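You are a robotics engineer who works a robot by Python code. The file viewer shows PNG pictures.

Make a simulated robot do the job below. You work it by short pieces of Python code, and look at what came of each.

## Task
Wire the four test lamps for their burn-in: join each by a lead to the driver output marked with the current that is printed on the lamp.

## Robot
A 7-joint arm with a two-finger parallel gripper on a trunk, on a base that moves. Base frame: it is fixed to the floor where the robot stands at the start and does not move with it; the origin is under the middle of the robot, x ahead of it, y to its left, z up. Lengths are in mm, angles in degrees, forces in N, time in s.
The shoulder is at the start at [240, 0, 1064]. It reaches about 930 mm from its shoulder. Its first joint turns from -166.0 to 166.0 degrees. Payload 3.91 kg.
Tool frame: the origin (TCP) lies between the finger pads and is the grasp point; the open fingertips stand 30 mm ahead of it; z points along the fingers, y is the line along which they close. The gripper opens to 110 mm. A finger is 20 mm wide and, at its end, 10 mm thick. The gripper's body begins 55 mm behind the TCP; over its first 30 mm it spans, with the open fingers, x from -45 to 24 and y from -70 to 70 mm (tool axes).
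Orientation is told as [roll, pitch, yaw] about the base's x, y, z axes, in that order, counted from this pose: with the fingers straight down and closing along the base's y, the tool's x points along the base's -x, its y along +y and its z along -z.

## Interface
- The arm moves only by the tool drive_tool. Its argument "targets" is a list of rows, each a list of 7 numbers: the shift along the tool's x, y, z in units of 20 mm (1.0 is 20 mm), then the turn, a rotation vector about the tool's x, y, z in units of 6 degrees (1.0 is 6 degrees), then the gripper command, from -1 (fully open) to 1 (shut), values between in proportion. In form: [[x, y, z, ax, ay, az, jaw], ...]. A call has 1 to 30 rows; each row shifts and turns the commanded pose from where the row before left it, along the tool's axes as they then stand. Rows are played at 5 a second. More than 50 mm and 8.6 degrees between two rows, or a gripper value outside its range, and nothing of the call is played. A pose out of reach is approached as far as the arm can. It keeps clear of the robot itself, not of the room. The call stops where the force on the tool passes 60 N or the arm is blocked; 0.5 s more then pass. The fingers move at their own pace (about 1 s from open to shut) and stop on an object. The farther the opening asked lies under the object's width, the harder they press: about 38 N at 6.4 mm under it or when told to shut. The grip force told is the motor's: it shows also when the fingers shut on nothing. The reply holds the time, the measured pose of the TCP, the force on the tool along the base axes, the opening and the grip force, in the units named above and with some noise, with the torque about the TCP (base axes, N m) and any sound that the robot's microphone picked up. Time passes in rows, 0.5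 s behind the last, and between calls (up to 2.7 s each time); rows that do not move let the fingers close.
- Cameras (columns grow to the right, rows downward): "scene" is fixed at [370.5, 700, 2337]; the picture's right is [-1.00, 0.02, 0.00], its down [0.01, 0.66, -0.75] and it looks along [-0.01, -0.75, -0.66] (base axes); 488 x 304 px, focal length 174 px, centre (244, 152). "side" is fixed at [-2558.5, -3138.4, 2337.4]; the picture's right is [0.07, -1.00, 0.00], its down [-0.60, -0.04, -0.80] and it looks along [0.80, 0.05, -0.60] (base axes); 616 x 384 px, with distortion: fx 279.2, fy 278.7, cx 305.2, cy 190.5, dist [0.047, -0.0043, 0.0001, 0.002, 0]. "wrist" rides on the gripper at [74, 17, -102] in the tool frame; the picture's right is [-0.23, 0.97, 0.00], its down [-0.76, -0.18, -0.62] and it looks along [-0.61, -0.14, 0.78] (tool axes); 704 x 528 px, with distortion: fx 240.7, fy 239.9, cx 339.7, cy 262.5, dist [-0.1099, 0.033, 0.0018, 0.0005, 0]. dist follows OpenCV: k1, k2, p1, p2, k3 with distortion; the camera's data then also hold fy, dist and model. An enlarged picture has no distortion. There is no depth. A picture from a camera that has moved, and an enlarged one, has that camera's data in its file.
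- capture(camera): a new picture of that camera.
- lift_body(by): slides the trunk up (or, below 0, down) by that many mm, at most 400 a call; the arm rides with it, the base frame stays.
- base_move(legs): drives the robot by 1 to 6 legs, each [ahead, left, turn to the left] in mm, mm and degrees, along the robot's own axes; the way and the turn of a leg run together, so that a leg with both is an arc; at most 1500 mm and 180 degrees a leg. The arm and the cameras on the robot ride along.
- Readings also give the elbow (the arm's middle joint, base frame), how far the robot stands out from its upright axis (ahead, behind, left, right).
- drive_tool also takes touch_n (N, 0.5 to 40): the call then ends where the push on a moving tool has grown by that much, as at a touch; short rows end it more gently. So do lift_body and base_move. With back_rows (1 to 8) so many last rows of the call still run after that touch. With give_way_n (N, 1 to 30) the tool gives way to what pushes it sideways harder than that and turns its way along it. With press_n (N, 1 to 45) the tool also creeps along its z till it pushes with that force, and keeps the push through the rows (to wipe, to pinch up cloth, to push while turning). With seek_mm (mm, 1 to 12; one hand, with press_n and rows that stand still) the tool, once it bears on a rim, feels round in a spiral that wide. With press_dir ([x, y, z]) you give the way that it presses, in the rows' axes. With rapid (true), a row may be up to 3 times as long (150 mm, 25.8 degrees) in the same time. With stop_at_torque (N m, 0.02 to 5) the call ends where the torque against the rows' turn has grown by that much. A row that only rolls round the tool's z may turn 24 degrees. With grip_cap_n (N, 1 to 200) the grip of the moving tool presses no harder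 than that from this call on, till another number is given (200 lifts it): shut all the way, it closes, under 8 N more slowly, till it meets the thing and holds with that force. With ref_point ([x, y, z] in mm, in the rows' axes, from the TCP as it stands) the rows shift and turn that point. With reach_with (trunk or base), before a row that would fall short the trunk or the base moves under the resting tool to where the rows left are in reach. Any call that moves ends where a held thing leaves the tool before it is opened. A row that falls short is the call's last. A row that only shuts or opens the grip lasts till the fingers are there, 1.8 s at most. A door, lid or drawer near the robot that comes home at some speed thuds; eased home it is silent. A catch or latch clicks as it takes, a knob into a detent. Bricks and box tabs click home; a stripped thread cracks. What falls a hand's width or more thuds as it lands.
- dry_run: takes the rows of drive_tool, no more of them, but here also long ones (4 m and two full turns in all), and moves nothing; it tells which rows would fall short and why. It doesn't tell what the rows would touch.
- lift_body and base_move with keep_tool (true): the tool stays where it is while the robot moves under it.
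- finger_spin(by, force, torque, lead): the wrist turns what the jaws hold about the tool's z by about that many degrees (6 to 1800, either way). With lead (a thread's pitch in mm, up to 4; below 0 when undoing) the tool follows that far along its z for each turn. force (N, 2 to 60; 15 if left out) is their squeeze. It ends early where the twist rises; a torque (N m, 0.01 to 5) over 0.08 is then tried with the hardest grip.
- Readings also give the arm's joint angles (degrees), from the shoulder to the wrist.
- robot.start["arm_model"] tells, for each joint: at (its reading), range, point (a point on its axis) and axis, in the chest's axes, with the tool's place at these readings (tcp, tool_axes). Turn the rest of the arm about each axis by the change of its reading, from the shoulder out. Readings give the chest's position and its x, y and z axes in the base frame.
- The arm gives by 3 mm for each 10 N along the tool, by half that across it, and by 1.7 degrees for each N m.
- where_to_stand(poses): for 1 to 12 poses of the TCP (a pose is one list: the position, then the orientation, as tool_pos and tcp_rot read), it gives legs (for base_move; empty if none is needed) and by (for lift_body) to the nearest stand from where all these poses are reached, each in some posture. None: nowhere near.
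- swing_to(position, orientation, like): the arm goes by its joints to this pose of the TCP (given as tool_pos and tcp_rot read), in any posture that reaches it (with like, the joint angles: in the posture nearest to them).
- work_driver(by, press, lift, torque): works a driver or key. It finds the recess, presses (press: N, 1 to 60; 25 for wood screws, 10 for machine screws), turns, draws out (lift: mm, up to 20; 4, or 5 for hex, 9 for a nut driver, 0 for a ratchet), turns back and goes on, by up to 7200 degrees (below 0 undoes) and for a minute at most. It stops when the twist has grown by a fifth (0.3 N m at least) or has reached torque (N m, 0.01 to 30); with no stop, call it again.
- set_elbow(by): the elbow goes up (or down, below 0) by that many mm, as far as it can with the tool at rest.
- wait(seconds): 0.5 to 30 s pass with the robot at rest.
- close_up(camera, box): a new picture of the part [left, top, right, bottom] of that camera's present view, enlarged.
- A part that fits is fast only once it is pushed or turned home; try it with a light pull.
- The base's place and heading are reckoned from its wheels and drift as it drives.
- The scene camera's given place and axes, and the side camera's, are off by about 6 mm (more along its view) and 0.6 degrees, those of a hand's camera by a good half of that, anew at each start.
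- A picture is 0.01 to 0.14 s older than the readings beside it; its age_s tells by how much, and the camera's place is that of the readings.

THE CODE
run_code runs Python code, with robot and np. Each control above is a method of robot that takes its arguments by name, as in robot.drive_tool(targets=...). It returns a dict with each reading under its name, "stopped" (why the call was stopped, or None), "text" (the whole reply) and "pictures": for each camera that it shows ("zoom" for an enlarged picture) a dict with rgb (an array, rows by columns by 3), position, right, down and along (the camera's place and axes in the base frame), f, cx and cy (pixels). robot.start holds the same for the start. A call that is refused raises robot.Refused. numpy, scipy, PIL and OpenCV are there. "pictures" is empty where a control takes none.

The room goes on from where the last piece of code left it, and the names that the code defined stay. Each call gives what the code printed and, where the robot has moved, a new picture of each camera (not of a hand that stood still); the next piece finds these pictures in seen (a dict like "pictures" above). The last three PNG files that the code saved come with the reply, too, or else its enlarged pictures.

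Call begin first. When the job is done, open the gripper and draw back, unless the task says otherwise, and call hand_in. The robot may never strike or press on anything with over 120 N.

Request:
begin()

```text
The code runs in /workdir/runs/start0.
t: 0.0
tool_pos: [334.9, -342.1, 1245.8]
tcp_rot: [0.0, 0.0, 0.0]
force: [0.0, 0.0, 0.3]
moment: [-0.01, 0.0, 0.0]
grip_width: 109.9
finger_force: 0.1
joint angles: [11.2, 122.9, 53.1, 98.2, 47.8, 115.0, 49.7]
elbow: [521.4, -84.6, 1278.3]
trunk travel left (down, up): [-579.0, 103.0]
robot x, y, heading: [0.0, -3.6, 0.1]
stands out: [596.0, 340.0, 340.0, 412.0]
chest position: [140.7, -0.6, 1064.2]
chest axes: [[1.0, 0.0, 0.0], [0.0, 1.0, 0.0], [0.0, 0.0, 1.0]]
at 0 s; pictures: scene, wrist, side
```

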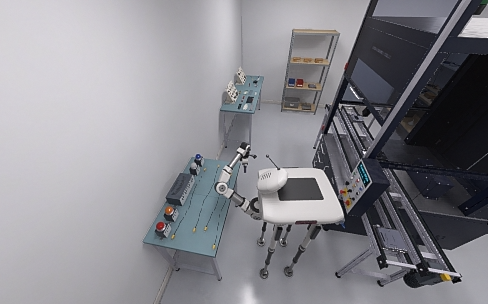

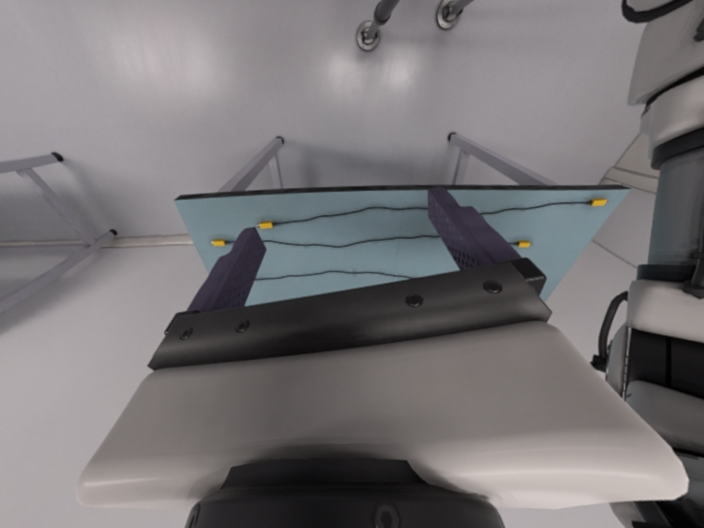

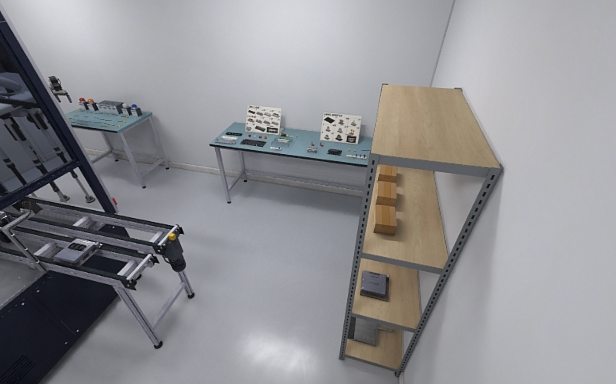

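```python
print(robot.start.keys())
print(robot.start['arm_model'])
for k,v in robot.start['pictures'].items():
    print(k,{a:b for a,b in v.items() if a!='rgb'})
r=robot.close_up(camera='scene',box=[135,145,245,265])
r=robot.close_up(camera='side',box=[55,85,165,145])
```

```text
dict_keys(['stopped', 'text', 't', 'tool_pos', 'tcp_rot', 'force', 'moment', 'grip_width', 'finger_force', 'joint angles', 'elbow', 'trunk travel left (down, up)', 'robot x, y, heading', 'stands out', 'chest position', 'chest axes', 'pictures', 'arm_model'])
{'at': [11.17, 122.89, 53.06, 98.16, 47.75, 114.96, 49.65], 'range': [[-164.0, 164.0], [-66.0, 124.0], [-147.0, 147.0], [2.0, 147.0], [-164.0, 164.0], [-115.0, 115.0], [-172.0, 172.0]], 'point': [[100.0, 0.0, 100.0], [100.0, 0.0, 0.0], [189.0, -17.6, 58.6], [379.8, -84.0, 213.3], [338.6, -172.8, 283.4], [194.8, -341.9, 386.9], [194.8, -341.9, 316.9]], 'axis': [[0.0, 0.0, -1.0], [-0.1938, -0.981, 0.0], [0.8238, -0.1627, 0.543], [0.3093, -0.6737, -0.6712], [-0.5872, -0.6905, 0.4224], [0.7617, -0.6479, -0.0003], [-0.0005, -0.0001, -1.0]], 'slides': [False, False, False, False, False, False, False], 'tcp': [194.7, -341.9, 181.9], 'tool_axes': [[-1.0, 0.0007, 0.0005], [0.0007, 1.0, -0.0001], [-0.0005, -0.0001, -1.0]]}
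scene {'position': array([ 370.5,  700. , 2337. ]), 'right': array([-0.9998,  0.0199,  0.    ]), 'down': array([ 0.0132,  0.6637, -0.7479]), 'along': array([-0.0149, -0.7477, -0.6638]), 'f': 173.8, 'cx': 244.0, 'cy': 152.0, 'age_s': 0.087}
wrist {'position': array([ 260.3, -324.5, 1347.6]), 'right': array([ 2.272e-01,  9.739e-01, -5.000e-04]), 'down': array([ 0.7626, -0.1776,  0.6219]), 'along': array([ 0.6056, -0.1416, -0.7831]), 'f': 240.7, 'cx': 339.7, 'cy': 262.5, 'fy': 239.9, 'dist': array([-0.1099,  0.033 ,  0.0018,  0.0005,  0.    ]), 'model': 'radial', 'age_s': 0.046}
side {'position': array([-2558.5, -3138.4,  2337.4]), 'right': array([ 0.0665, -0.9978,  0.    ]), 'down': array([-0.5991, -0.0399, -0.7997]), 'along': array([ 0.7979,  0.0532, -0.6004]), 'f': 279.2, 'cx': 305.2, 'cy': 190.5, 'fy': 278.7, 'dist': array([ 0.047 , -0.0043,  0.0001,  0.002 ,  0.    ]), 'model': 'radial', 'age_s': 0.084}
at 0 s; pictures: 002_zoom.png, 003_zoom.png
```

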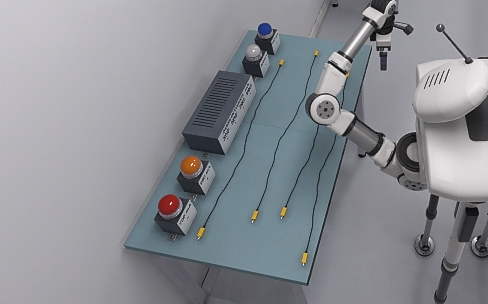

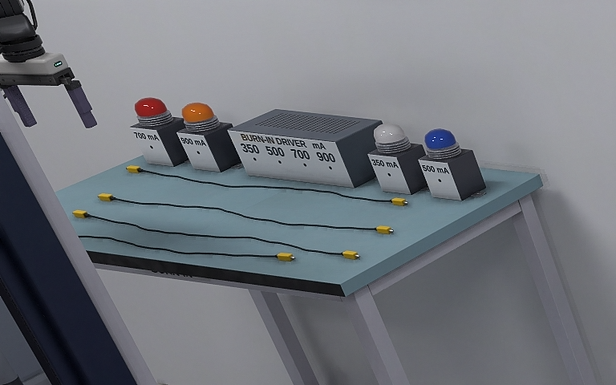

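```python
import numpy as np, cv2
from scipy.spatial.transform import Rotation as Rot
from PIL import Image
np.set_printoptions(precision=2,suppress=True,linewidth=150)
zs1=robot.close_up(camera='side',box=[72,92,112,117])['pictures']['zoom']
zs2=robot.close_up(camera='side',box=[105,97,150,125])['pictures']['zoom']
zc1=robot.close_up(camera='scene',box=[140,195,235,260])['pictures']['zoom']
for z in (zs1,zs2,zc1): print({a:b for a,b in z.items() if a!='rgb'})
```

```text
{'position': array([-2558.5, -3138.4,  2337.4]), 'right': array([ 0.07, -1.  ,  0.  ]), 'down': array([-0.6 , -0.04, -0.8 ]), 'along': array([ 0.8 ,  0.05, -0.6 ]), 'f': 4317.9, 'cx': 3526.3, 'cy': 1491.9, 'age_s': 0.084}
{'position': array([-2558.5, -3138.4,  2337.4]), 'right': array([ 0.07, -1.  ,  0.  ]), 'down': array([-0.6 , -0.04, -0.8 ]), 'along': array([ 0.8 ,  0.05, -0.6 ]), 'f': 3850.5, 'cx': 2715.5, 'cy': 1271.2, 'age_s': 0.084}
{'position': array([ 370.5,  700. , 2337. ]), 'right': array([-1.  ,  0.02,  0.  ]), 'down': array([ 0.01,  0.66, -0.75]), 'along': array([-0.01, -0.75, -0.66]), 'f': 812.8, 'cx': 508.2, 'cy': -201.1, 'age_s': 0.087}
at 0 s; pictures: 004_zoom.png, 005_zoom.png, 006_zoom.png
```

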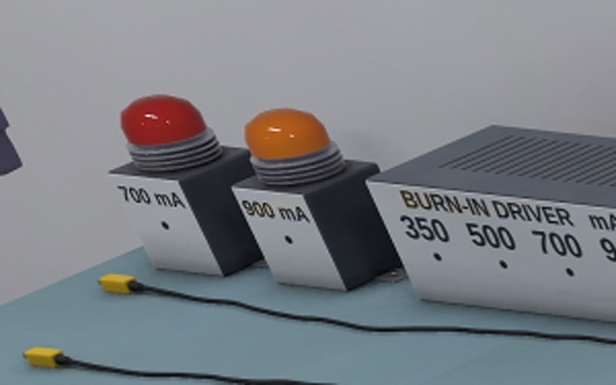

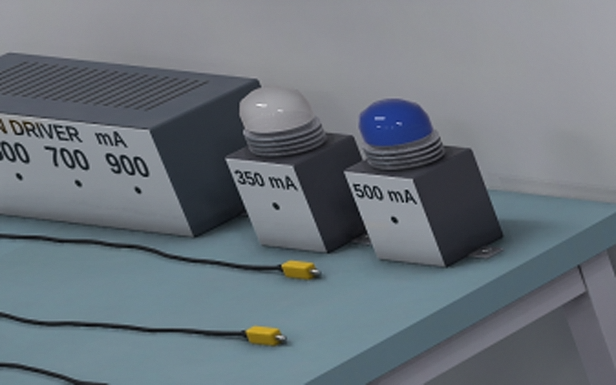

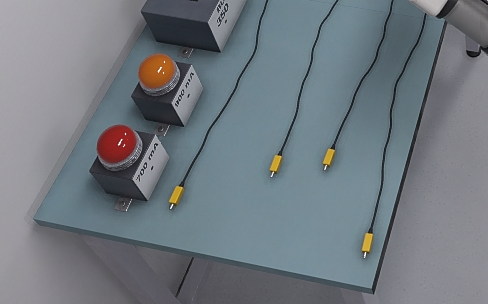

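```python
def ray(c,u,v):
    fx=c['f']; fy=c.get('fy',fx)
    if c.get('dist') is not None and np.any(c['dist']):
        K=np.array([[fx,0,c['cx']],[0,fy,c['cy']],[0,0,1.]])
        p=cv2.undistortPointsIter(np.array([[[u,v]]],float),K,np.array(c['dist'],float),None,None,(cv2.TERM_CRITERIA_COUNT|cv2.TERM_CRITERIA_EPS,100,1e-9))[0,0]
    else: p=np.array([(u-c['cx'])/fx,(v-c['cy'])/fy])
    d=p[0]*np.array(c['right'])+p[1]*np.array(c['down'])+np.array(c['along'])
    return np.array(c['position'],float),d/np.linalg.norm(d)
def proj(c,P):
    P=np.atleast_2d(np.array(P,float))-np.array(c['position'])
    x=P@c['right']/(P@c['along']); y=P@c['down']/(P@c['along'])
    if c.get('dist') is not None:
        k1,k2,p1,p2,k3=c['dist']; r2=x*x+y*y; s=1+k1*r2+k2*r2**2+k3*r2**3
        x,y=x*s+2*p1*x*y+p2*(r2+2*x*x), y*s+p1*(r2+2*y*y)+2*p2*x*y
    return np.stack([c['f']*x+c['cx'],c.get('fy',c['f'])*y+c['cy']],-1).squeeze()
def tri(obs):
    A=np.zeros((3,3));b=np.zeros(3);R=[]
    for c,u,v in obs:
        o,d=ray(c,u,v);M=np.eye(3)-np.outer(d,d);A+=M;b+=M@o;R.append((o,M))
    P=np.linalg.solve(A,b)
    return P,[round(float(np.linalg.norm(M@(P-o))),2) for o,M in R]
def onplane(c,u,v,val,ax=2):
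    o,d=ray(c,u,v);return o+d*(val-o[ax])/d[ax]
print('plug',tri([(zs1,117,284),(zc1,177,195)]))
print('plug2',tri([(zs1,43,357),(zc1,276,163)]))
print('red sock',tri([(zs1,165,225),(zc1,153,171)]))
print('or sock',tri([(zs1,289,240),(zc1,190,101)]))
print('red top',tri([(zs1,160,97),(zc1,114,139)]))
```

```text
plug (array([920.62, 102.51, 906.29]), [5.59, 5.59])
plug2 (array([761.33,  51.43, 905.78]), [6.64, 6.64])
red sock (array([962.38,  73.9 , 941.94]), [1.8, 1.8])
or sock (array([936.9 , -55.4 , 939.46]), [0.46, 0.46])
red top (array([1003.11,   62.1 , 1039.85]), [1.19, 1.19])
at 0 s; pictures: none, as the robot has not moved
```

```python
R0=np.diag([-1.,1,-1])
def rpy2R(r): return Rot.from_euler('xyz',r,degrees=True).as_matrix()@R0
def R2rpy(R): return Rot.from_matrix(R@R0.T).as_euler('xyz',degrees=True)
last=robot.start
JAW=-1.0
def pose(r=None):
    r=r or last
    return np.array(r['tool_pos'],float),rpy2R(r['tcp_rot'])
def mkrows(p0,Ra,p1,Rb,jaw,step=30.,astep=7.,nmin=1):
    rv=Rot.from_matrix(Ra.T@Rb).as_rotvec()
    n=int(max(nmin,np.ceil(np.linalg.norm(p1-p0)/step),np.ceil(np.degrees(np.linalg.norm(rv))/astep)))
    rows=[];R=Ra.copy();dR=Rot.from_rotvec(rv/n).as_matrix()
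    for i in range(n):
        d=R.T@(p1-p0)/n
        rows.append([*(d/20),*(np.degrees(rv/n)/6),jaw]);R=R@dR
    return [[float(x) for x in r] for r in rows]
def st(r,tag=''):
    print(tag,'t',r['t'],'pos',r['tool_pos'],'rot',r['tcp_rot'],'F',r['force'],'M',r['moment'],'w',r['grip_width'],'ff',r['finger_force'],'stop',r['stopped'])
for nm,(u,v) in dict(c1=(34,220),c2=(374,288)).items(): print(nm,onplane(zc1,u,v,895))
sc=robot.start['pictures']['scene']
for uv in [(143,241),(216,256),(235,162),(191,157),(186,204),(196,177),(199,170),(200,163)]: print(uv,onplane(sc,*uv,895))
wr=robot.start['pictures']['wrist']
for uv in [(175,199),(629,188),(265,225),(218,243),(598,203),(524,244)]: print(uv,onplane(wr,*uv,895))
p,R=pose()
for P,r in [([700,-342,1250],[0,0,0]),([700,-342,1250],[0,0,180]),([700,-342,1250],[0,-30,0]),([900,-342,940],[0,-30,0])]:
    print(robot.dry_run(targets=mkrows(p,R,np.array(P,float),rpy2R(r),-1,step=50,astep=8.5))['text'])
```

```text
c1 [1159.53  130.13  895.  ]
c2 [575.2  244.81 895.  ]
(143, 241) [1159.66  122.26  895.  ]
(216, 256) [570.41 240.99 895.  ]
(235, 162) [ 447.27 -749.57  895.  ]
(191, 157) [ 981.47 -845.86  895.  ]
(186, 204) [ 894.78 -202.93  895.  ]
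(196, 177) [ 862.38 -529.54  895.  ]
(199, 170) [ 847.76 -630.84  895.  ]
(200, 163) [ 855.23 -741.18  895.  ]
(175, 199) [ 367.12 -701.54  895.  ]
(629, 188) [551.54 221.89 895.  ]
(265, 225) [ 472.31 -540.11  895.  ]
(218, 243) [ 489.55 -667.97  895.  ]
(598, 203) [574.65 175.5  895.  ]
(524, 244) [654.15  35.61 895.  ]
would fall short: row 5, 7 (row 5: joint 2, 6 at its end (1 is at the shoulder); short by 34.0 mm and 0.0 degrees; the last pose is in reach with the trunk moved by 50.0 mm; with reach_with the robot looks for a place from which the rows are in reach)
would fall short: row 12, 16, 20 (row 12: joint 2, 6 at its end (1 is at the shoulder); short by 11.0 mm and 5.0 degrees; the last pose is in reach with the trunk moved by 50.0 mm; with reach_with the robot looks for a place from which the rows are in reach)
would fall short: row 1, 2 (row 1: joint 2, 6 at its end (1 is at the shoulder); short by 12.0 mm and 1.0 degrees; another posture of the arm reaches the last pose; with reach_with the robot looks for a place from which the rows are in reach)
every row is in reach
at 0 s; pictures: scene, wrist, side
```

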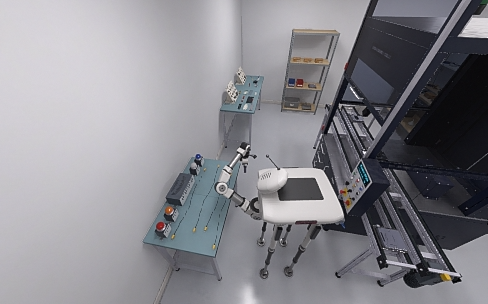

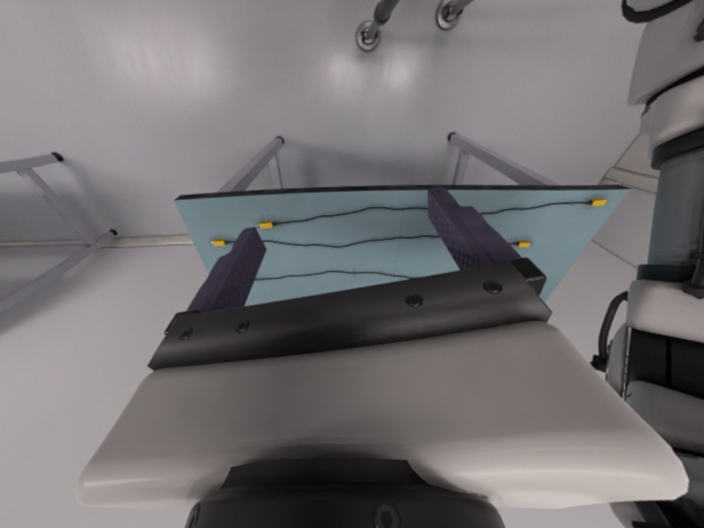

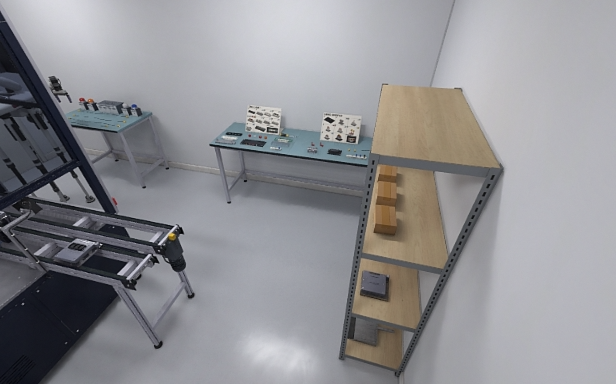

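```python
def go(P,r=None,jaw=None,step=30.,astep=7.,nmin=1,check=True,quiet=False,R=None,**kw):
    global last,JAW
    if jaw is not None: JAW=jaw
    p,Ra=pose()
    Rb=R if R is not None else (Ra if r is None else rpy2R(r))
    rows=mkrows(p,Ra,np.array(P,float),Rb,JAW,step,astep,nmin)
    if check:
        t=robot.dry_run(targets=rows[:30])['text']
        if 'every row' not in t:
            print('DRY:',t); raise RuntimeError('short')
    for i in range(0,len(rows),30):
        last=robot.drive_tool(targets=rows[i:i+30],**kw)
        if last['stopped']: break
    if not quiet: st(last)
    return last
last=robot.lift_body(by=80); st(last)
p,R=pose()
for P,r in [([620,-330,1200],[0,-30,-11]),([650,-330,1150],[0,-30,-11])]:
    print(robot.dry_run(targets=mkrows(p,R,np.array(P,float),rpy2R(r),-1,step=30,astep=7))['text'])
print(last['text'])
```

```text
t 1.6 pos [334.3, -342.4, 1325.6] rot [0.0, 0.1, 0.0] F [0.5, 0.6, 0.3] M [0.0, 0.0, 0.02] w 109.9 ff 0.1 stop None
every row is in reach
every row is in reach
t: 1.6
tool_pos: [334.3, -342.4, 1325.6]
tcp_rot: [0.0, 0.1, 0.0]
force: [0.5, 0.6, 0.3]
moment: [0.0, 0.0, 0.02]
grip_width: 109.9
finger_force: 0.1
joint angles: [11.1, 122.8, 53.1, 98.2, 47.8, 114.9, 49.6]
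elbow: [519.2, -82.0, 1357.7]
trunk travel left (down, up): [-659.0, 23.0]
robot x, y, heading: [0.0, -3.6, 0.1]
stands out: [597.0, 340.0, 340.0, 412.0]
chest position: [140.2, -0.3, 1144.8]
chest axes: [[1.0, 0.0, -0.0003], [0.0, 1.0, 0.0001], [0.0003, -0.0001, 1.0]]
at 2 s; pictures: scene, wrist, side
```

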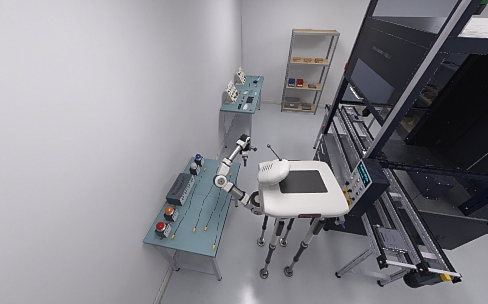

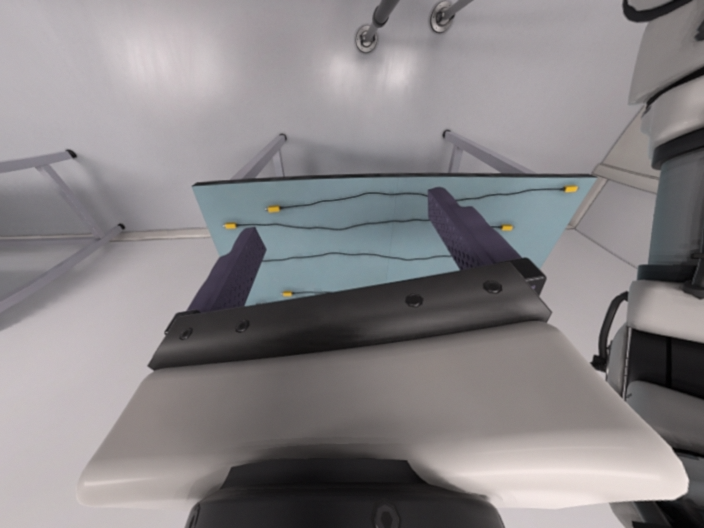

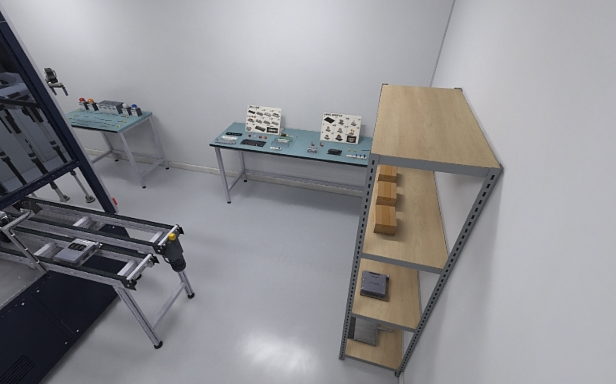

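```python
go([680,-330,1200],[0,-35,-11])
print(last['joint angles'],last['elbow'])
V={}
V['o1']=robot.capture(camera='wrist')['pictures']['wrist']
def save(c,name,flip=True,s=2):
    im=Image.fromarray(np.array(c['rgb']))
    if flip: im=im.rotate(180)
    im=im.resize((im.width*s,im.height*s),Image.BICUBIC); im.save(name)
save(V['o1'],'a.png')
```

```text
t 4.6 pos [680.9, -329.1, 1201.4] rot [-0.2, -35.0, -10.8] F [0.2, 0.6, 0.8] M [0.0, -0.02, -0.02] w 109.9 ff 0.0 stop None
[-12.7, 109.0, 70.6, 103.5, 101.6, 98.4, 100.9] [576.6, 41.7, 1272.6]
at 5 s; pictures: scene, wrist, side, a.png
```

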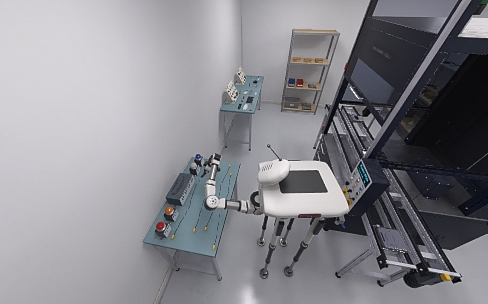

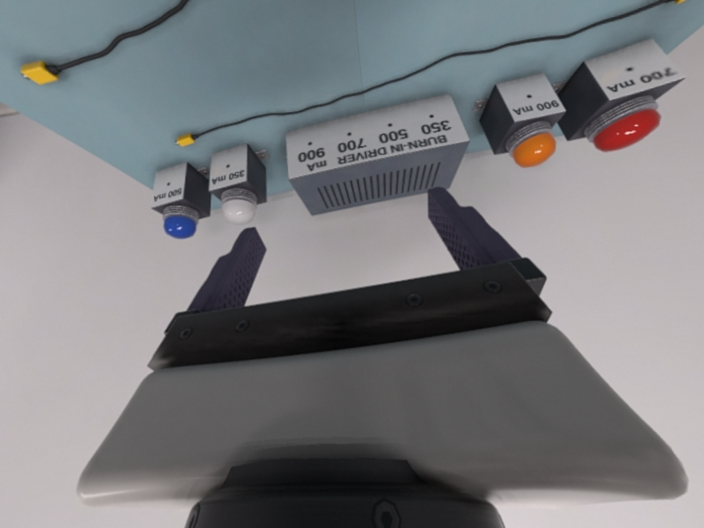

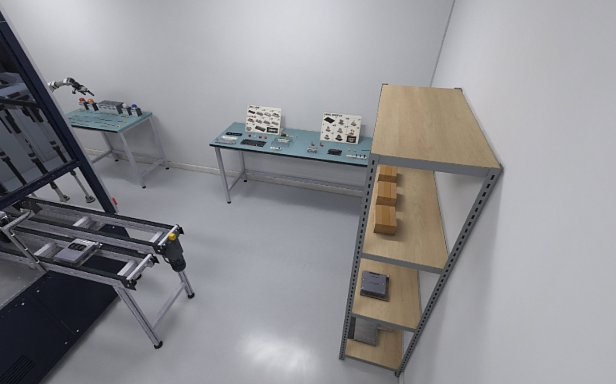

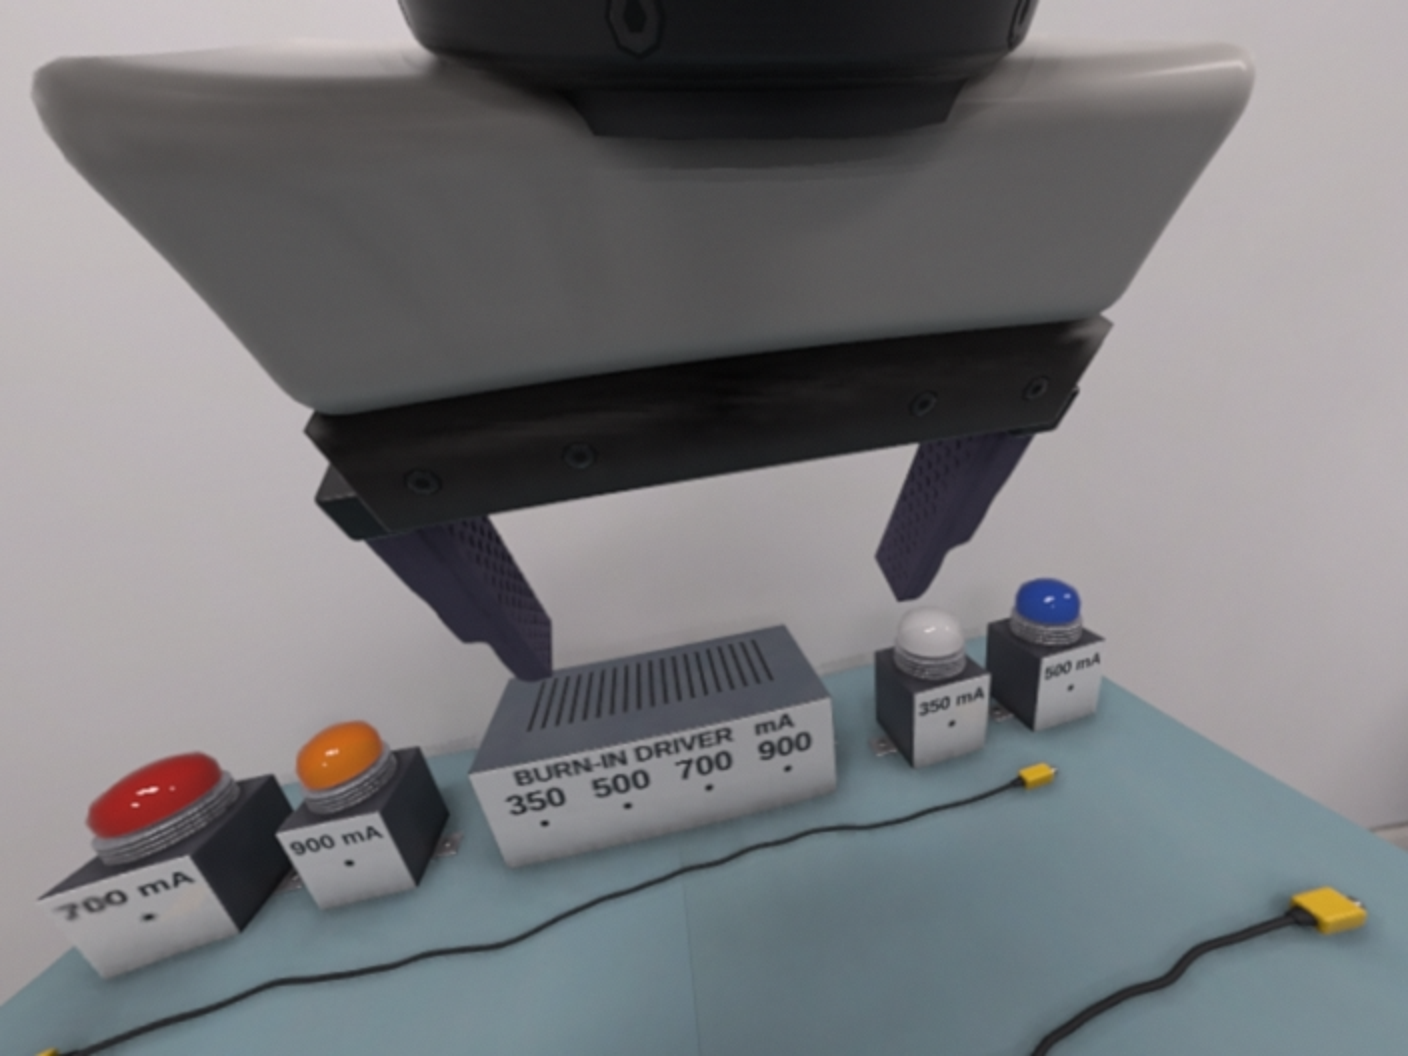

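```python
go([680,-150,1200],[0,-25,0])
last=robot.base_move(legs=[[0,-60,-11.3],[45,-72,0]]); print(last['text'])
```

```text
t 6.3 pos [678.0, -151.6, 1196.4] rot [-0.1, -25.0, -0.1] F [0.6, -0.5, -0.3] M [0.0, 0.04, 0.02] w 109.9 ff 0.0 stop None
t: 8.6
tool_pos: [659.1, -417.5, 1196.2]
tcp_rot: [0.0, -25.1, -11.5]
force: [0.5, -0.2, -0.1]
moment: [-0.04, 0.03, 0.04]
grip_width: 109.9
finger_force: 0.2
joint angles: [-37.6, 106.3, 62.2, 114.0, 88.3, 103.2, 102.3]
elbow: [577.5, -59.2, 1258.3]
trunk travel left (down, up): [-659.0, 24.0]
robot x, y, heading: [25.9, -136.4, -11.0]
stands out: [700.0, 340.0, 340.0, 340.0]
chest position: [160.7, -163.6, 1144.5]
chest axes: [[0.9809, -0.1943, -0.0002], [0.1943, 0.9809, 0.0004], [0.0001, -0.0005, 1.0]]
at 9 s; pictures: scene, wrist, side
```

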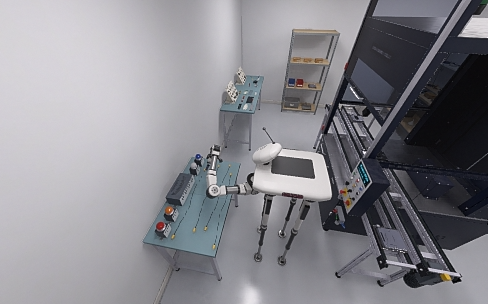

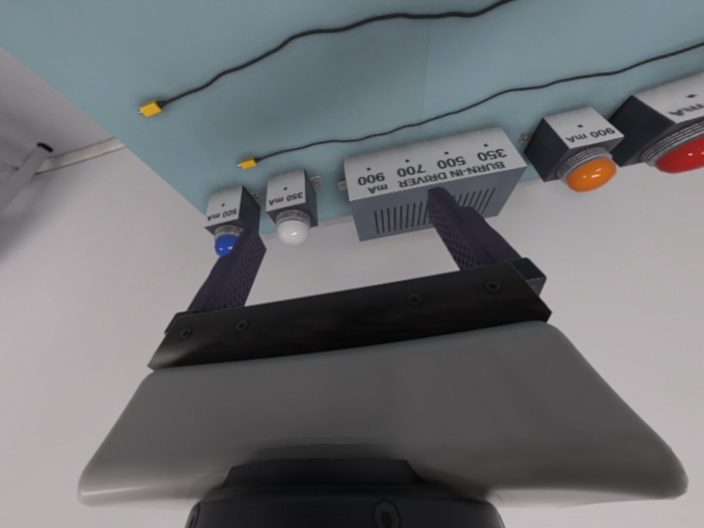

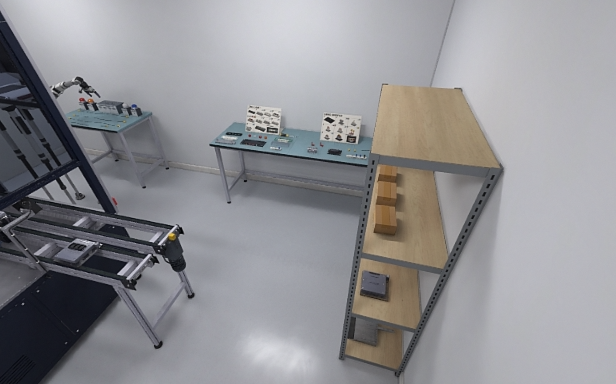

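```python
YAW=-11.3
def setB(y):
    global YAW,RB
    YAW=y; RB=Rot.from_euler('z',y,degrees=True).as_matrix()
setB(-11.3)
def B(n,t,z): return RB@np.array([n,t,z],float)
def iB(P): return RB.T@np.array(P,float)
def ori(tilt,yaw=0,roll=0):  # fingers lean forward by tilt; yaw relative to bench normal
    return Rot.from_euler('z',YAW+yaw,degrees=True).as_matrix()@Rot.from_euler('y',-tilt,degrees=True).as_matrix()@Rot.from_euler('x',roll,degrees=True).as_matrix()@R0
def shot(name=None):
    global last
    r=robot.capture(camera='wrist'); c=dict(r['pictures']['wrist'])
    c['tp']=np.array(r.get('tool_pos',last['tool_pos'])); c['tr']=np.array(r.get('tcp_rot',last['tcp_rot']))
    if name: V[name]=c
    return c
def ortho(c,z,n0=450,n1=1100,t0=-650,t1=370,s=1.4):
    ns=np.arange(n1,n0,-1/s); ts=np.arange(t1,t0,-1/s)
    T,N=np.meshgrid(ts,ns)
    P=np.stack([N,T,np.full_like(N,z)],-1).reshape(-1,3)@RB.T
    uv=proj(c,P).reshape(*N.shape,2).astype(np.float32)
    q=(P-c['position']); dep=q@c['along']; bad=(dep<0.42*np.linalg.norm(q,axis=1)).reshape(N.shape); uv[bad]=-10
    return cv2.remap(np.array(c['rgb']),uv[...,0],uv[...,1],cv2.INTER_CUBIC)
go(B(760,-130,1230),R=ori(0))
last=robot.wait(seconds=0.5); st(last)
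r=robot.capture(camera='wrist'); print(r.keys()); print(r['text'])
c=shot('o2'); Image.fromarray(ortho(c,895)).save('a.png')
```

```text
t 10.1 pos [721.6, -276.5, 1228.0] rot [-0.1, -0.1, -11.4] F [0.1, 0.0, -0.6] M [-0.01, 0.03, -0.02] w 109.9 ff 0.1 stop None
 t 10.6 pos [720.1, -276.7, 1229.4] rot [0.1, -0.3, -11.3] F [-0.2, 0.0, -0.6] M [-0.03, 0.01, 0.0] w 109.9 ff 0.2 stop None
dict_keys(['stopped', 'text', 'taken', 'pictures'])
taken
at 11 s; pictures: scene, wrist, side, a.png
```

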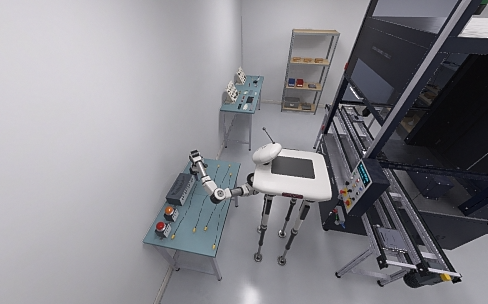

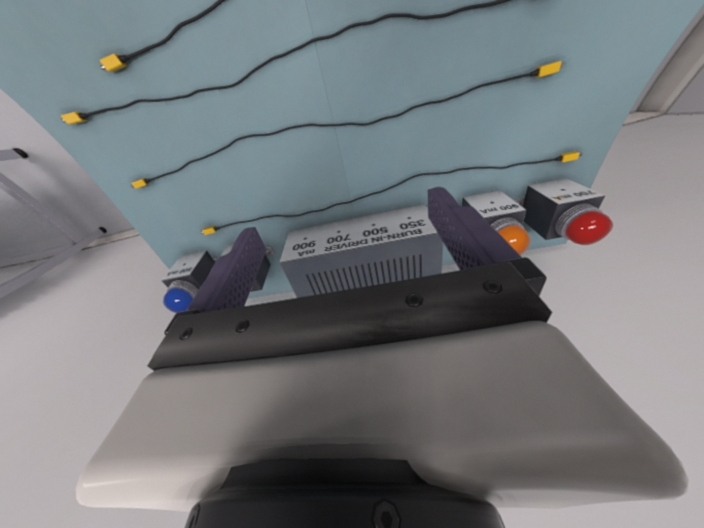

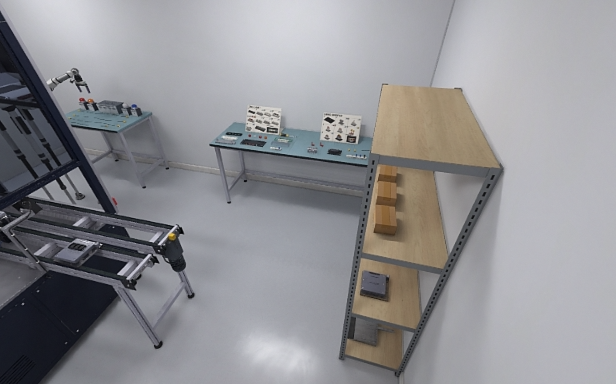

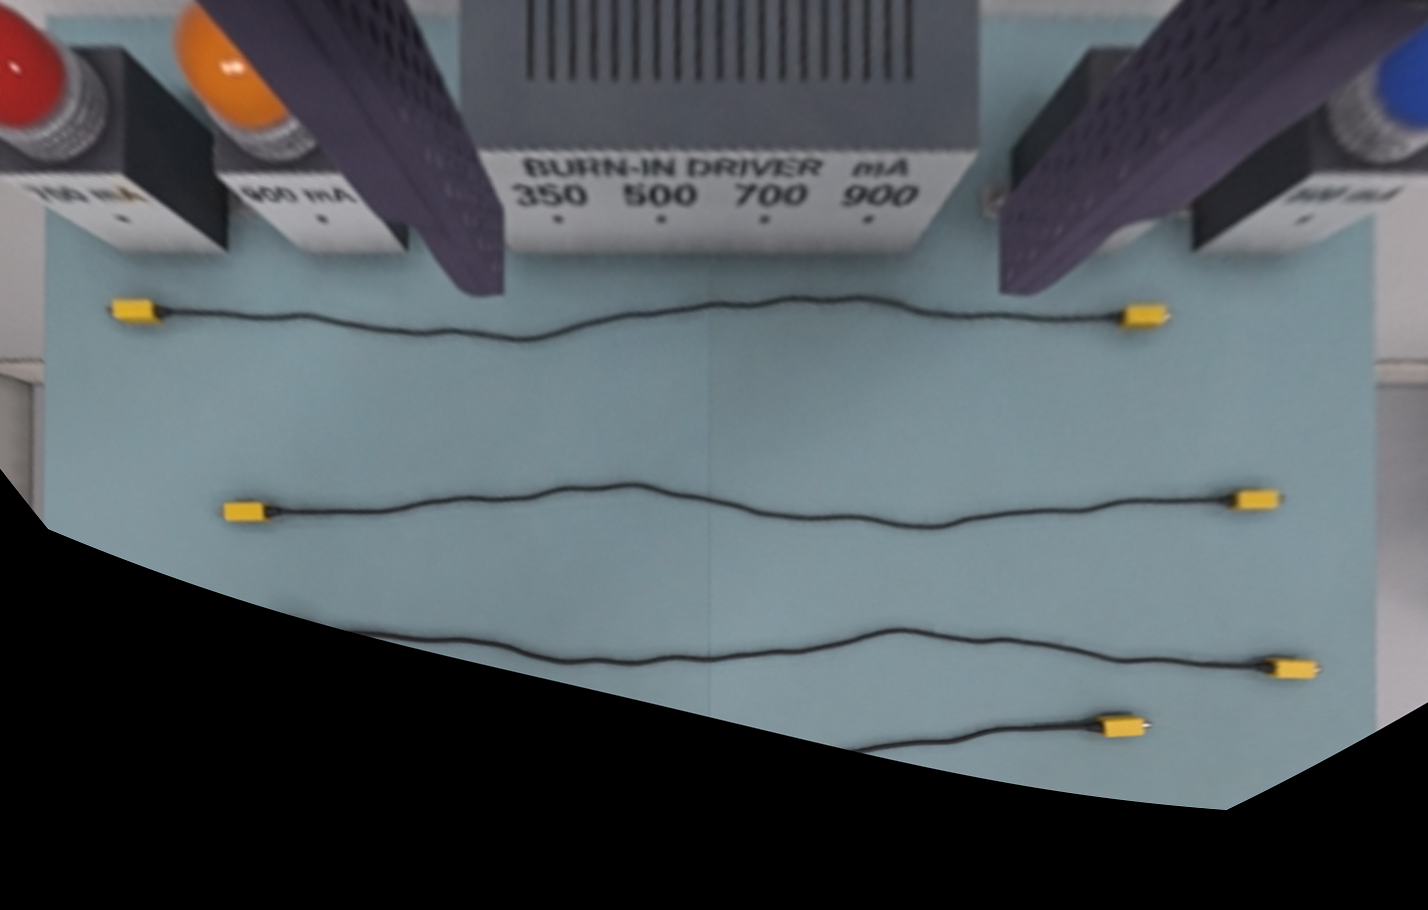

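```python
def settle(s=0.5):
    global last
    last=robot.wait(seconds=s); return last
def view(name,n,t,z,tilt,yaw=0,roll=0):
    go(B(n,t,z),R=ori(tilt,yaw,roll),quiet=True); settle(0.7); c=shot(name)
    print(name,iB(last['tool_pos']),last['tcp_rot'],last['joint angles'],last['elbow'],last['chest position'])
    return c
view('d1',820,-130,1060,30)
z=robot.close_up(camera='wrist',box=[150,60,550,360])
```

```text
d1 [ 817.15 -127.66 1060.8 ] [-0.4, -29.7, -11.0] [-59.3, 97.3, 79.6, 117.0, 104.0, 80.3, 120.0] [522.7, 59.3, 1195.2] [160.7, -163.5, 1144.2]
at 13 s; pictures: scene, wrist, side, 034_zoom.png
```

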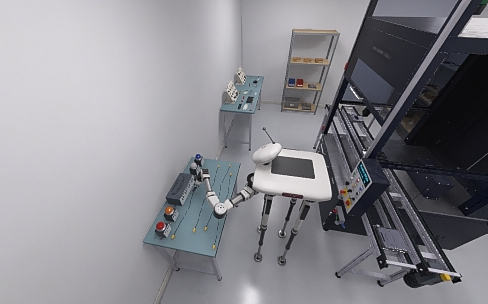

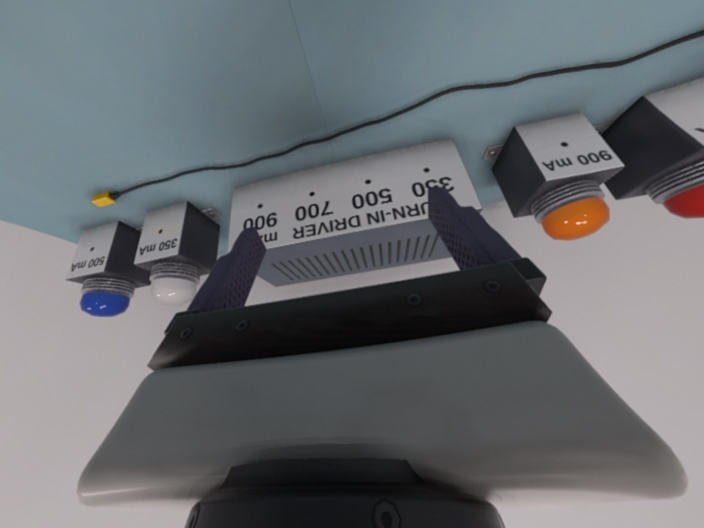

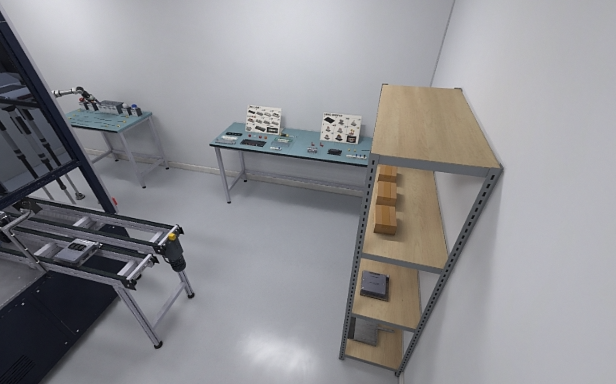

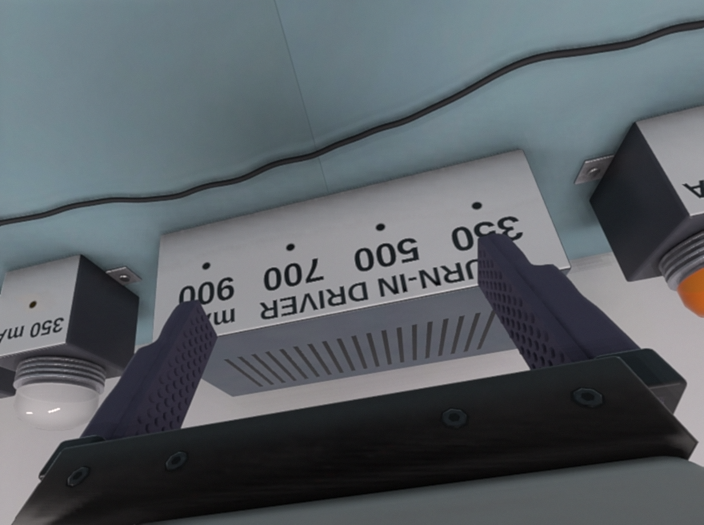

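```python
S={}
o2=V['o2'];d1=V['d1']
S['D350']=tri([(o2,410,218),(d1,427,170)])[0]
S['D500']=tri([(o2,373,225),(d1,368,182)])[0]
S['D700']=tri([(o2,338,232),(d1,312,194)])[0]
S['D900']=tri([(o2,305,239),(d1,260,205)])[0]
S['L900']=tri([(o2,493,203),(d1,564,144)])[0]
S['L500']=tri([(o2,185,263),(d1,92,249)])[0]
S['L350']=B(*onplane({**d1,'position':iB(d1['position']),'right':iB(d1['right']),'down':iB(d1['down']),'along':iB(d1['along'])},161,231,iB(S['D900'])[0],0))
S['L700']=B(*onplane({**o2,'position':iB(o2['position']),'right':iB(o2['right']),'down':iB(o2['down']),'along':iB(o2['along'])},565,190,iB(S['D900'])[0],0))
for k in S: print(k,iB(S[k]))
```

```text
D350 [929.31 -31.73 922.09]
D500 [ 927.93 -102.21  923.59]
D700 [ 929.89 -171.51  921.3 ]
D900 [ 933.95 -242.58  915.92]
L900 [933.77 129.54 917.29]
L500 [ 926.98 -528.23  922.41]
L350 [ 933.95 -400.64  917.72]
L700 [933.95 268.71 916.29]
at 13 s; pictures: none, as the robot has not moved
```

```python
for a in [('d2',850,-130,1010,30,0,0),('d3',840,-60,1020,35,-25,0),('d4',850,-200,1020,20,25,0),('d5',850,-130,1020,30,0,25),('d6',850,-130,1020,30,0,-20),
          ('d7',850,-330,1020,30,0,0),('d8',850,-470,1020,30,0,0),('d9',830,-440,1020,35,-25,0),('d10',850,-130,1060,10,0,0),('d11',850,60,1020,30,0,0),('d12',850,200,1020,30,0,0),('d13',830,170,1020,35,20,0)]:
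    try: view(*a)
    except RuntimeError: print('skip',a)
```

```text
d2 [ 849.3  -130.31 1009.4 ] [0.3, -29.9, -11.4] [-55.9, 94.1, 86.3, 112.3, 110.3, 75.9, 120.7] [535.4, 43.7, 1173.3] [160.8, -163.6, 1144.2]
d3 [ 843.03  -61.2  1021.2 ] [0.1, -35.1, -36.3] [-70.1, 89.6, 82.9, 111.5, 98.4, 63.2, 161.7] [477.2, 108.0, 1147.6] [160.7, -163.5, 1144.2]
d4 [ 847.42 -201.05 1021.7 ] [0.1, -20.1, 13.3] [-39.7, 98.8, 86.9, 101.6, 101.0, 90.2, 93.5] [586.4, -43.4, 1201.4] [160.7, -163.6, 1144.4]
d5 [ 850.44 -128.86 1017.4 ] [24.8, -29.9, -11.0] [-43.5, 106.2, 96.6, 108.7, 113.0, 90.7, 106.6] [573.1, -28.5, 1239.1] [160.7, -163.5, 1144.4]
d6 [ 849.55 -130.56 1019.5 ] [-19.8, -30.0, -11.5] [-63.0, 88.2, 82.4, 110.1, 96.2, 63.0, 137.4] [510.3, 79.4, 1136.6] [161.2, -163.4, 1143.5]
d7 [ 849.13 -331.03 1019.4 ] [-0.2, -29.8, -11.1] [-28.0, 100.2, 90.0, 102.9, 109.2, 80.4, 102.2] [606.7, -114.2, 1208.7] [160.7, -163.1, 1142.1]
d8 [ 852.79 -471.85 1023.  ] [0.0, -30.2, -11.2] [-6.4, 99.6, 92.1, 85.9, 110.1, 83.4, 98.6] [611.0, -249.2, 1203.4] [159.7, -165.0, 1145.4]
d9 [ 828.57 -437.93 1018.9 ] [0.1, -34.9, -36.3] [-20.4, 98.6, 90.8, 102.3, 112.5, 69.4, 117.0] [616.0, -158.0, 1197.1] [159.7, -165.0, 1145.4]
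d10 [ 850.51 -129.76 1058.1 ] [0.2, -10.1, -11.8] [-48.5, 101.4, 83.6, 95.2, 85.6, 88.5, 132.9] [562.2, 3.8, 1220.1] [160.6, -163.1, 1146.6]
d11 [ 847.53   57.69 1023.  ] [-0.2, -29.8, -10.9] [-74.5, 93.3, 83.9, 104.3, 100.6, 69.4, 147.5] [449.9, 122.7, 1163.2] [160.6, -163.6, 1142.3]
d12 [ 853.02  203.7  1018.7 ] [0.2, -30.1, -11.4] [-79.2, 90.8, 83.1, 87.3, 94.0, 67.1, 171.3] [426.0, 139.8, 1154.7] [160.5, -163.6, 1142.3]
d13 [ 830.58  169.03 1020.  ] [-0.3, -35.2, 8.8] [-82.6, 93.2, 85.7, 103.0, 109.7, 67.0, 135.3] [409.9, 145.2, 1162.9] [161.2, -164.2, 1140.1]
at 41 s; pictures: scene, wrist, side
```

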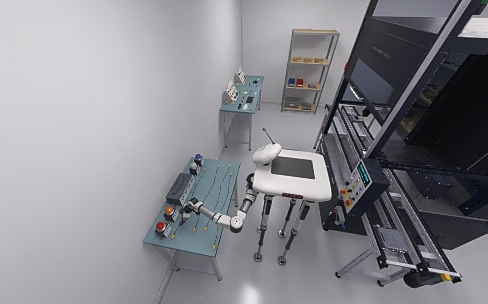

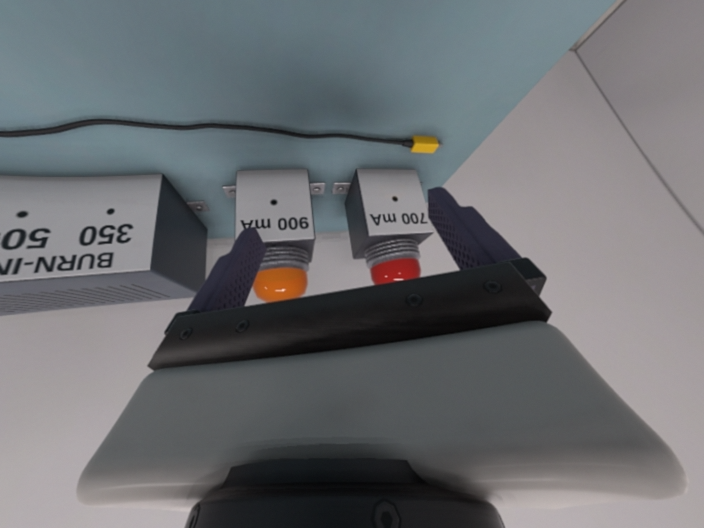

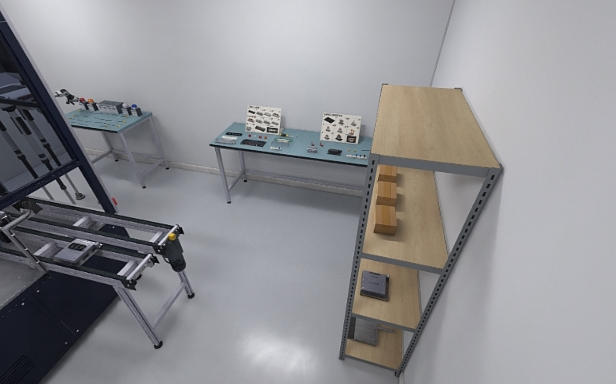

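```python
from scipy.optimize import least_squares
from scipy import ndimage as ndi
def finddot(c,P,win=9):
    q=P-c['position']
    if q@c['along']<0.45*np.linalg.norm(q): return None
    u,v=proj(c,P); H,W=c['rgb'].shape[:2]
    if not(15<u<W-15 and 15<v<H-15): return None
    g=np.array(c['rgb']).astype(float).mean(2)
    u0,v0=int(round(u)),int(round(v)); h=14
    pa=g[v0-h:v0+h+1,u0-h:u0+h+1]
    bg=ndi.grey_closing(pa,size=(15,15)); d=(bg-pa)/np.maximum(bg,1)
    lab,n=ndi.label(d>0.35); best=None
    for i in range(1,n+1):
        m=lab==i; ys,xs=np.nonzero(m)
        if xs.min()==0 or ys.min()==0 or xs.max()==2*h or ys.max()==2*h or m.sum()<4: continue
        if bg[m].mean()<100: continue
        m2=ndi.binary_dilation(m,iterations=1); w=np.clip(d-0.12,0,None)*m2
        cy,cx=ndi.center_of_mass(w); dist=np.hypot(cx-h,cy-h)
        if dist<win and (best is None or dist<best[0]): best=(dist,u0-h+cx,v0-h+cy,m.sum())
    return best
def corr(c,x):
    Rc=np.stack([c['right'],c['down'],c['along']],1); U,_,Vt=np.linalg.svd(Rc); Rc=U@Vt
    R2=Rc@Rot.from_rotvec(np.radians(x[3:6])).as_matrix()
    d=dict(c); d['position']=np.array(c['position'])+Rc@x[:3]; d['right'],d['down'],d['along']=R2.T
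    return d
names=list(S)
obs=[]
for vn in ['o2']+['d%d'%i for i in range(1,14)]:
    for k in names:
        b=finddot(V[vn],S[k])
        if b: obs.append((vn,k,b[1],b[2],b[3]))
print(len(obs))
def bundle(obs):
    vns=sorted({o[0] for o in obs})
    def res(x):
        cs={}
        for j,vn in enumerate(vns):
            e=x[6+3*len(names)+6*j:][:6]
            cs[vn]=corr(V[vn],x[:6]+e)
        out=[(proj(cs[vn],x[6+3*names.index(k):][:3])-[u,v])/0.25 for vn,k,u,v,_ in obs]
        e=x[6+3*len(names):].reshape(-1,6)/[0.4,0.4,0.4,0.12,0.12,0.12]
        return np.concatenate([np.ravel(out),e.ravel(),x[:3]/4,x[3:6]/0.5])
    x0=np.concatenate([np.zeros(6),np.ravel([S[k] for k in names]),np.zeros(6*len(vns))])
    s=least_squares(res,x0,loss='soft_l1'); return s,vns
s,vns=bundle(obs)
HE=s.x[:6]; print('HE',HE)
cov=np.linalg.inv(s.jac.T@s.jac); print(np.sqrt(np.diag(cov))[:12])
for i,k in enumerate(names): S[k]=s.x[6+3*i:][:3]; print(k,iB(S[k]))
rr=s.fun[:2*len(obs)].reshape(-1,2)*0.25; print('rms',rr.std(),[(o[:2],r) for o,r in zip(obs,rr) if np.abs(r).max()>0.6])
print(s.x[6+3*len(names):].reshape(-1,6))
print(V['d2']['right'].tolist(),V['d2']['position'].tolist())
```

```text
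73
HE [ 0.78  3.31 -2.73 -0.37 -0.14  0.14]
[0.82 1.15 0.83 0.16 0.1  0.07 0.83 0.87 1.07 0.81 0.86 1.07]
D350 [934.97 -32.35 923.32]
D500 [ 934.48 -102.37  923.49]
D700 [ 934.06 -172.46  923.56]
D900 [ 933.76 -242.38  923.53]
L900 [935.82 127.94 923.12]
L500 [ 931.43 -536.77  924.43]
L350 [ 932.53 -402.43  924.06]
L700 [936.83 263.53 922.74]
rms 0.6766958992155663 [(('o2', 'D350'), array([ 4.18, -0.82])), (('o2', 'D500'), array([ 5.2 , -1.07])), (('o2', 'D700'), array([0.88, 0.15])), (('o2', 'D900'), array([-1.23,  0.31])), (('o2', 'L700'), array([-0.9 ,  0.03])), (('d2', 'D900'), array([-4.08,  0.19]))]
[[-0.43  0.15  0.26 -0.09  0.   -0.02]
 [-0.07 -0.01  0.28 -0.   -0.02  0.05]
 [-0.04  0.02 -0.16  0.02  0.01  0.03]
 [ 0.14  0.34 -0.13 -0.15  0.05 -0.03]
 [ 0.15 -0.16  0.38  0.03  0.2   0.03]
 [ 0.07  0.24  0.02 -0.16 -0.02 -0.06]
 [-0.39  0.01  0.1  -0.   -0.1  -0.03]
 [-0.2   0.11 -0.6  -0.04 -0.03  0.07]
 [-0.24 -0.1  -0.05  0.05 -0.05  0.06]
 [ 0.23 -0.14 -0.21  0.05  0.01 -0.06]
 [ 0.35 -0.03  0.21 -0.01  0.07  0.05]
 [-0.09 -0.16 -0.06  0.08 -0.01 -0.01]
 [ 0.21  0.07 -0.04 -0.03  0.09  0.02]
 [ 0.19 -0.27 -0.11  1.47 -0.51 -0.13]]
[0.383, 0.9161, 0.1187] [698.1, -254.9, 1058.7]
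at 41 s; pictures: none, as the robot has not moved
```

```python
obs=[]
for vn in ['d%d'%i for i in range(1,14)]:
    for k in names:
        b=finddot(corr(V[vn],HE),S[k],win=2.5)
        if b: obs.append((vn,k,b[1],b[2],b[3]))
s,vns=bundle(obs); HE=s.x[:6]; print(len(obs),'HE',HE)
for i,k in enumerate(names): S[k]=s.x[6+3*i:][:3]
rr=s.fun[:2*len(obs)].reshape(-1,2)*0.25; print('rms',rr.std())
A=np.array([S[k] for k in names]); sl=np.polyfit(A[:,1],A[:,0],1)[0]; setB(-np.degrees(np.arctan(sl))); print(YAW)
for k in names: print(k,iB(S[k]))
c=corr(V['d13'],HE)
print(iB(onplane(c,425,145,885)))
view('p1',850,240,980,10,0)
z=robot.close_up(camera='wrist',box=[300,160,480,295])
```

```text
67 HE [ 0.69  3.39 -3.11 -0.46 -0.04  0.14]
rms 0.1552595790537696
-11.536369841248293
D350 [934.77 -28.03 924.  ]
D500 [934.87 -98.08 923.93]
D700 [ 934.92 -168.23  923.95]
D900 [ 934.95 -238.27  923.97]
L900 [934.62 132.04 923.88]
L500 [ 934.57 -533.43  924.51]
L350 [ 934.75 -398.5   924.31]
L700 [934.71 267.13 923.66]
[890.53 292.94 885.  ]
DRY: would fall short: row 5 (row 5: joint 7 at its end (1 is at the shoulder); short by 15.0 mm and 6.0 degrees; another posture of the arm reaches the last pose; with reach_with the robot looks for a place from which the rows are in reach)
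Traceback (most recent call last):
  File "code13", line 14, in <module>
    view('p1',850,240,980,10,0)
    ~~~~^^^^^^^^^^^^^^^^^^^^^^^
  File "code9", line 6, in view
    go(B(n,t,z),R=ori(tilt,yaw,roll),quiet=True); settle(0.7); c=shot(name)
    ~~^^^^^^^^^^^^^^^^^^^^^^^^^^^^^^^^^^^^^^^^^^
  File "code5", line 11, in go
    print('DRY:',t); raise RuntimeError('short')
                     ^^^^^^^^^^^^^^^^^^^^^^^^^^^
RuntimeError: short
at 41 s; pictures: scene, wrist, side
```

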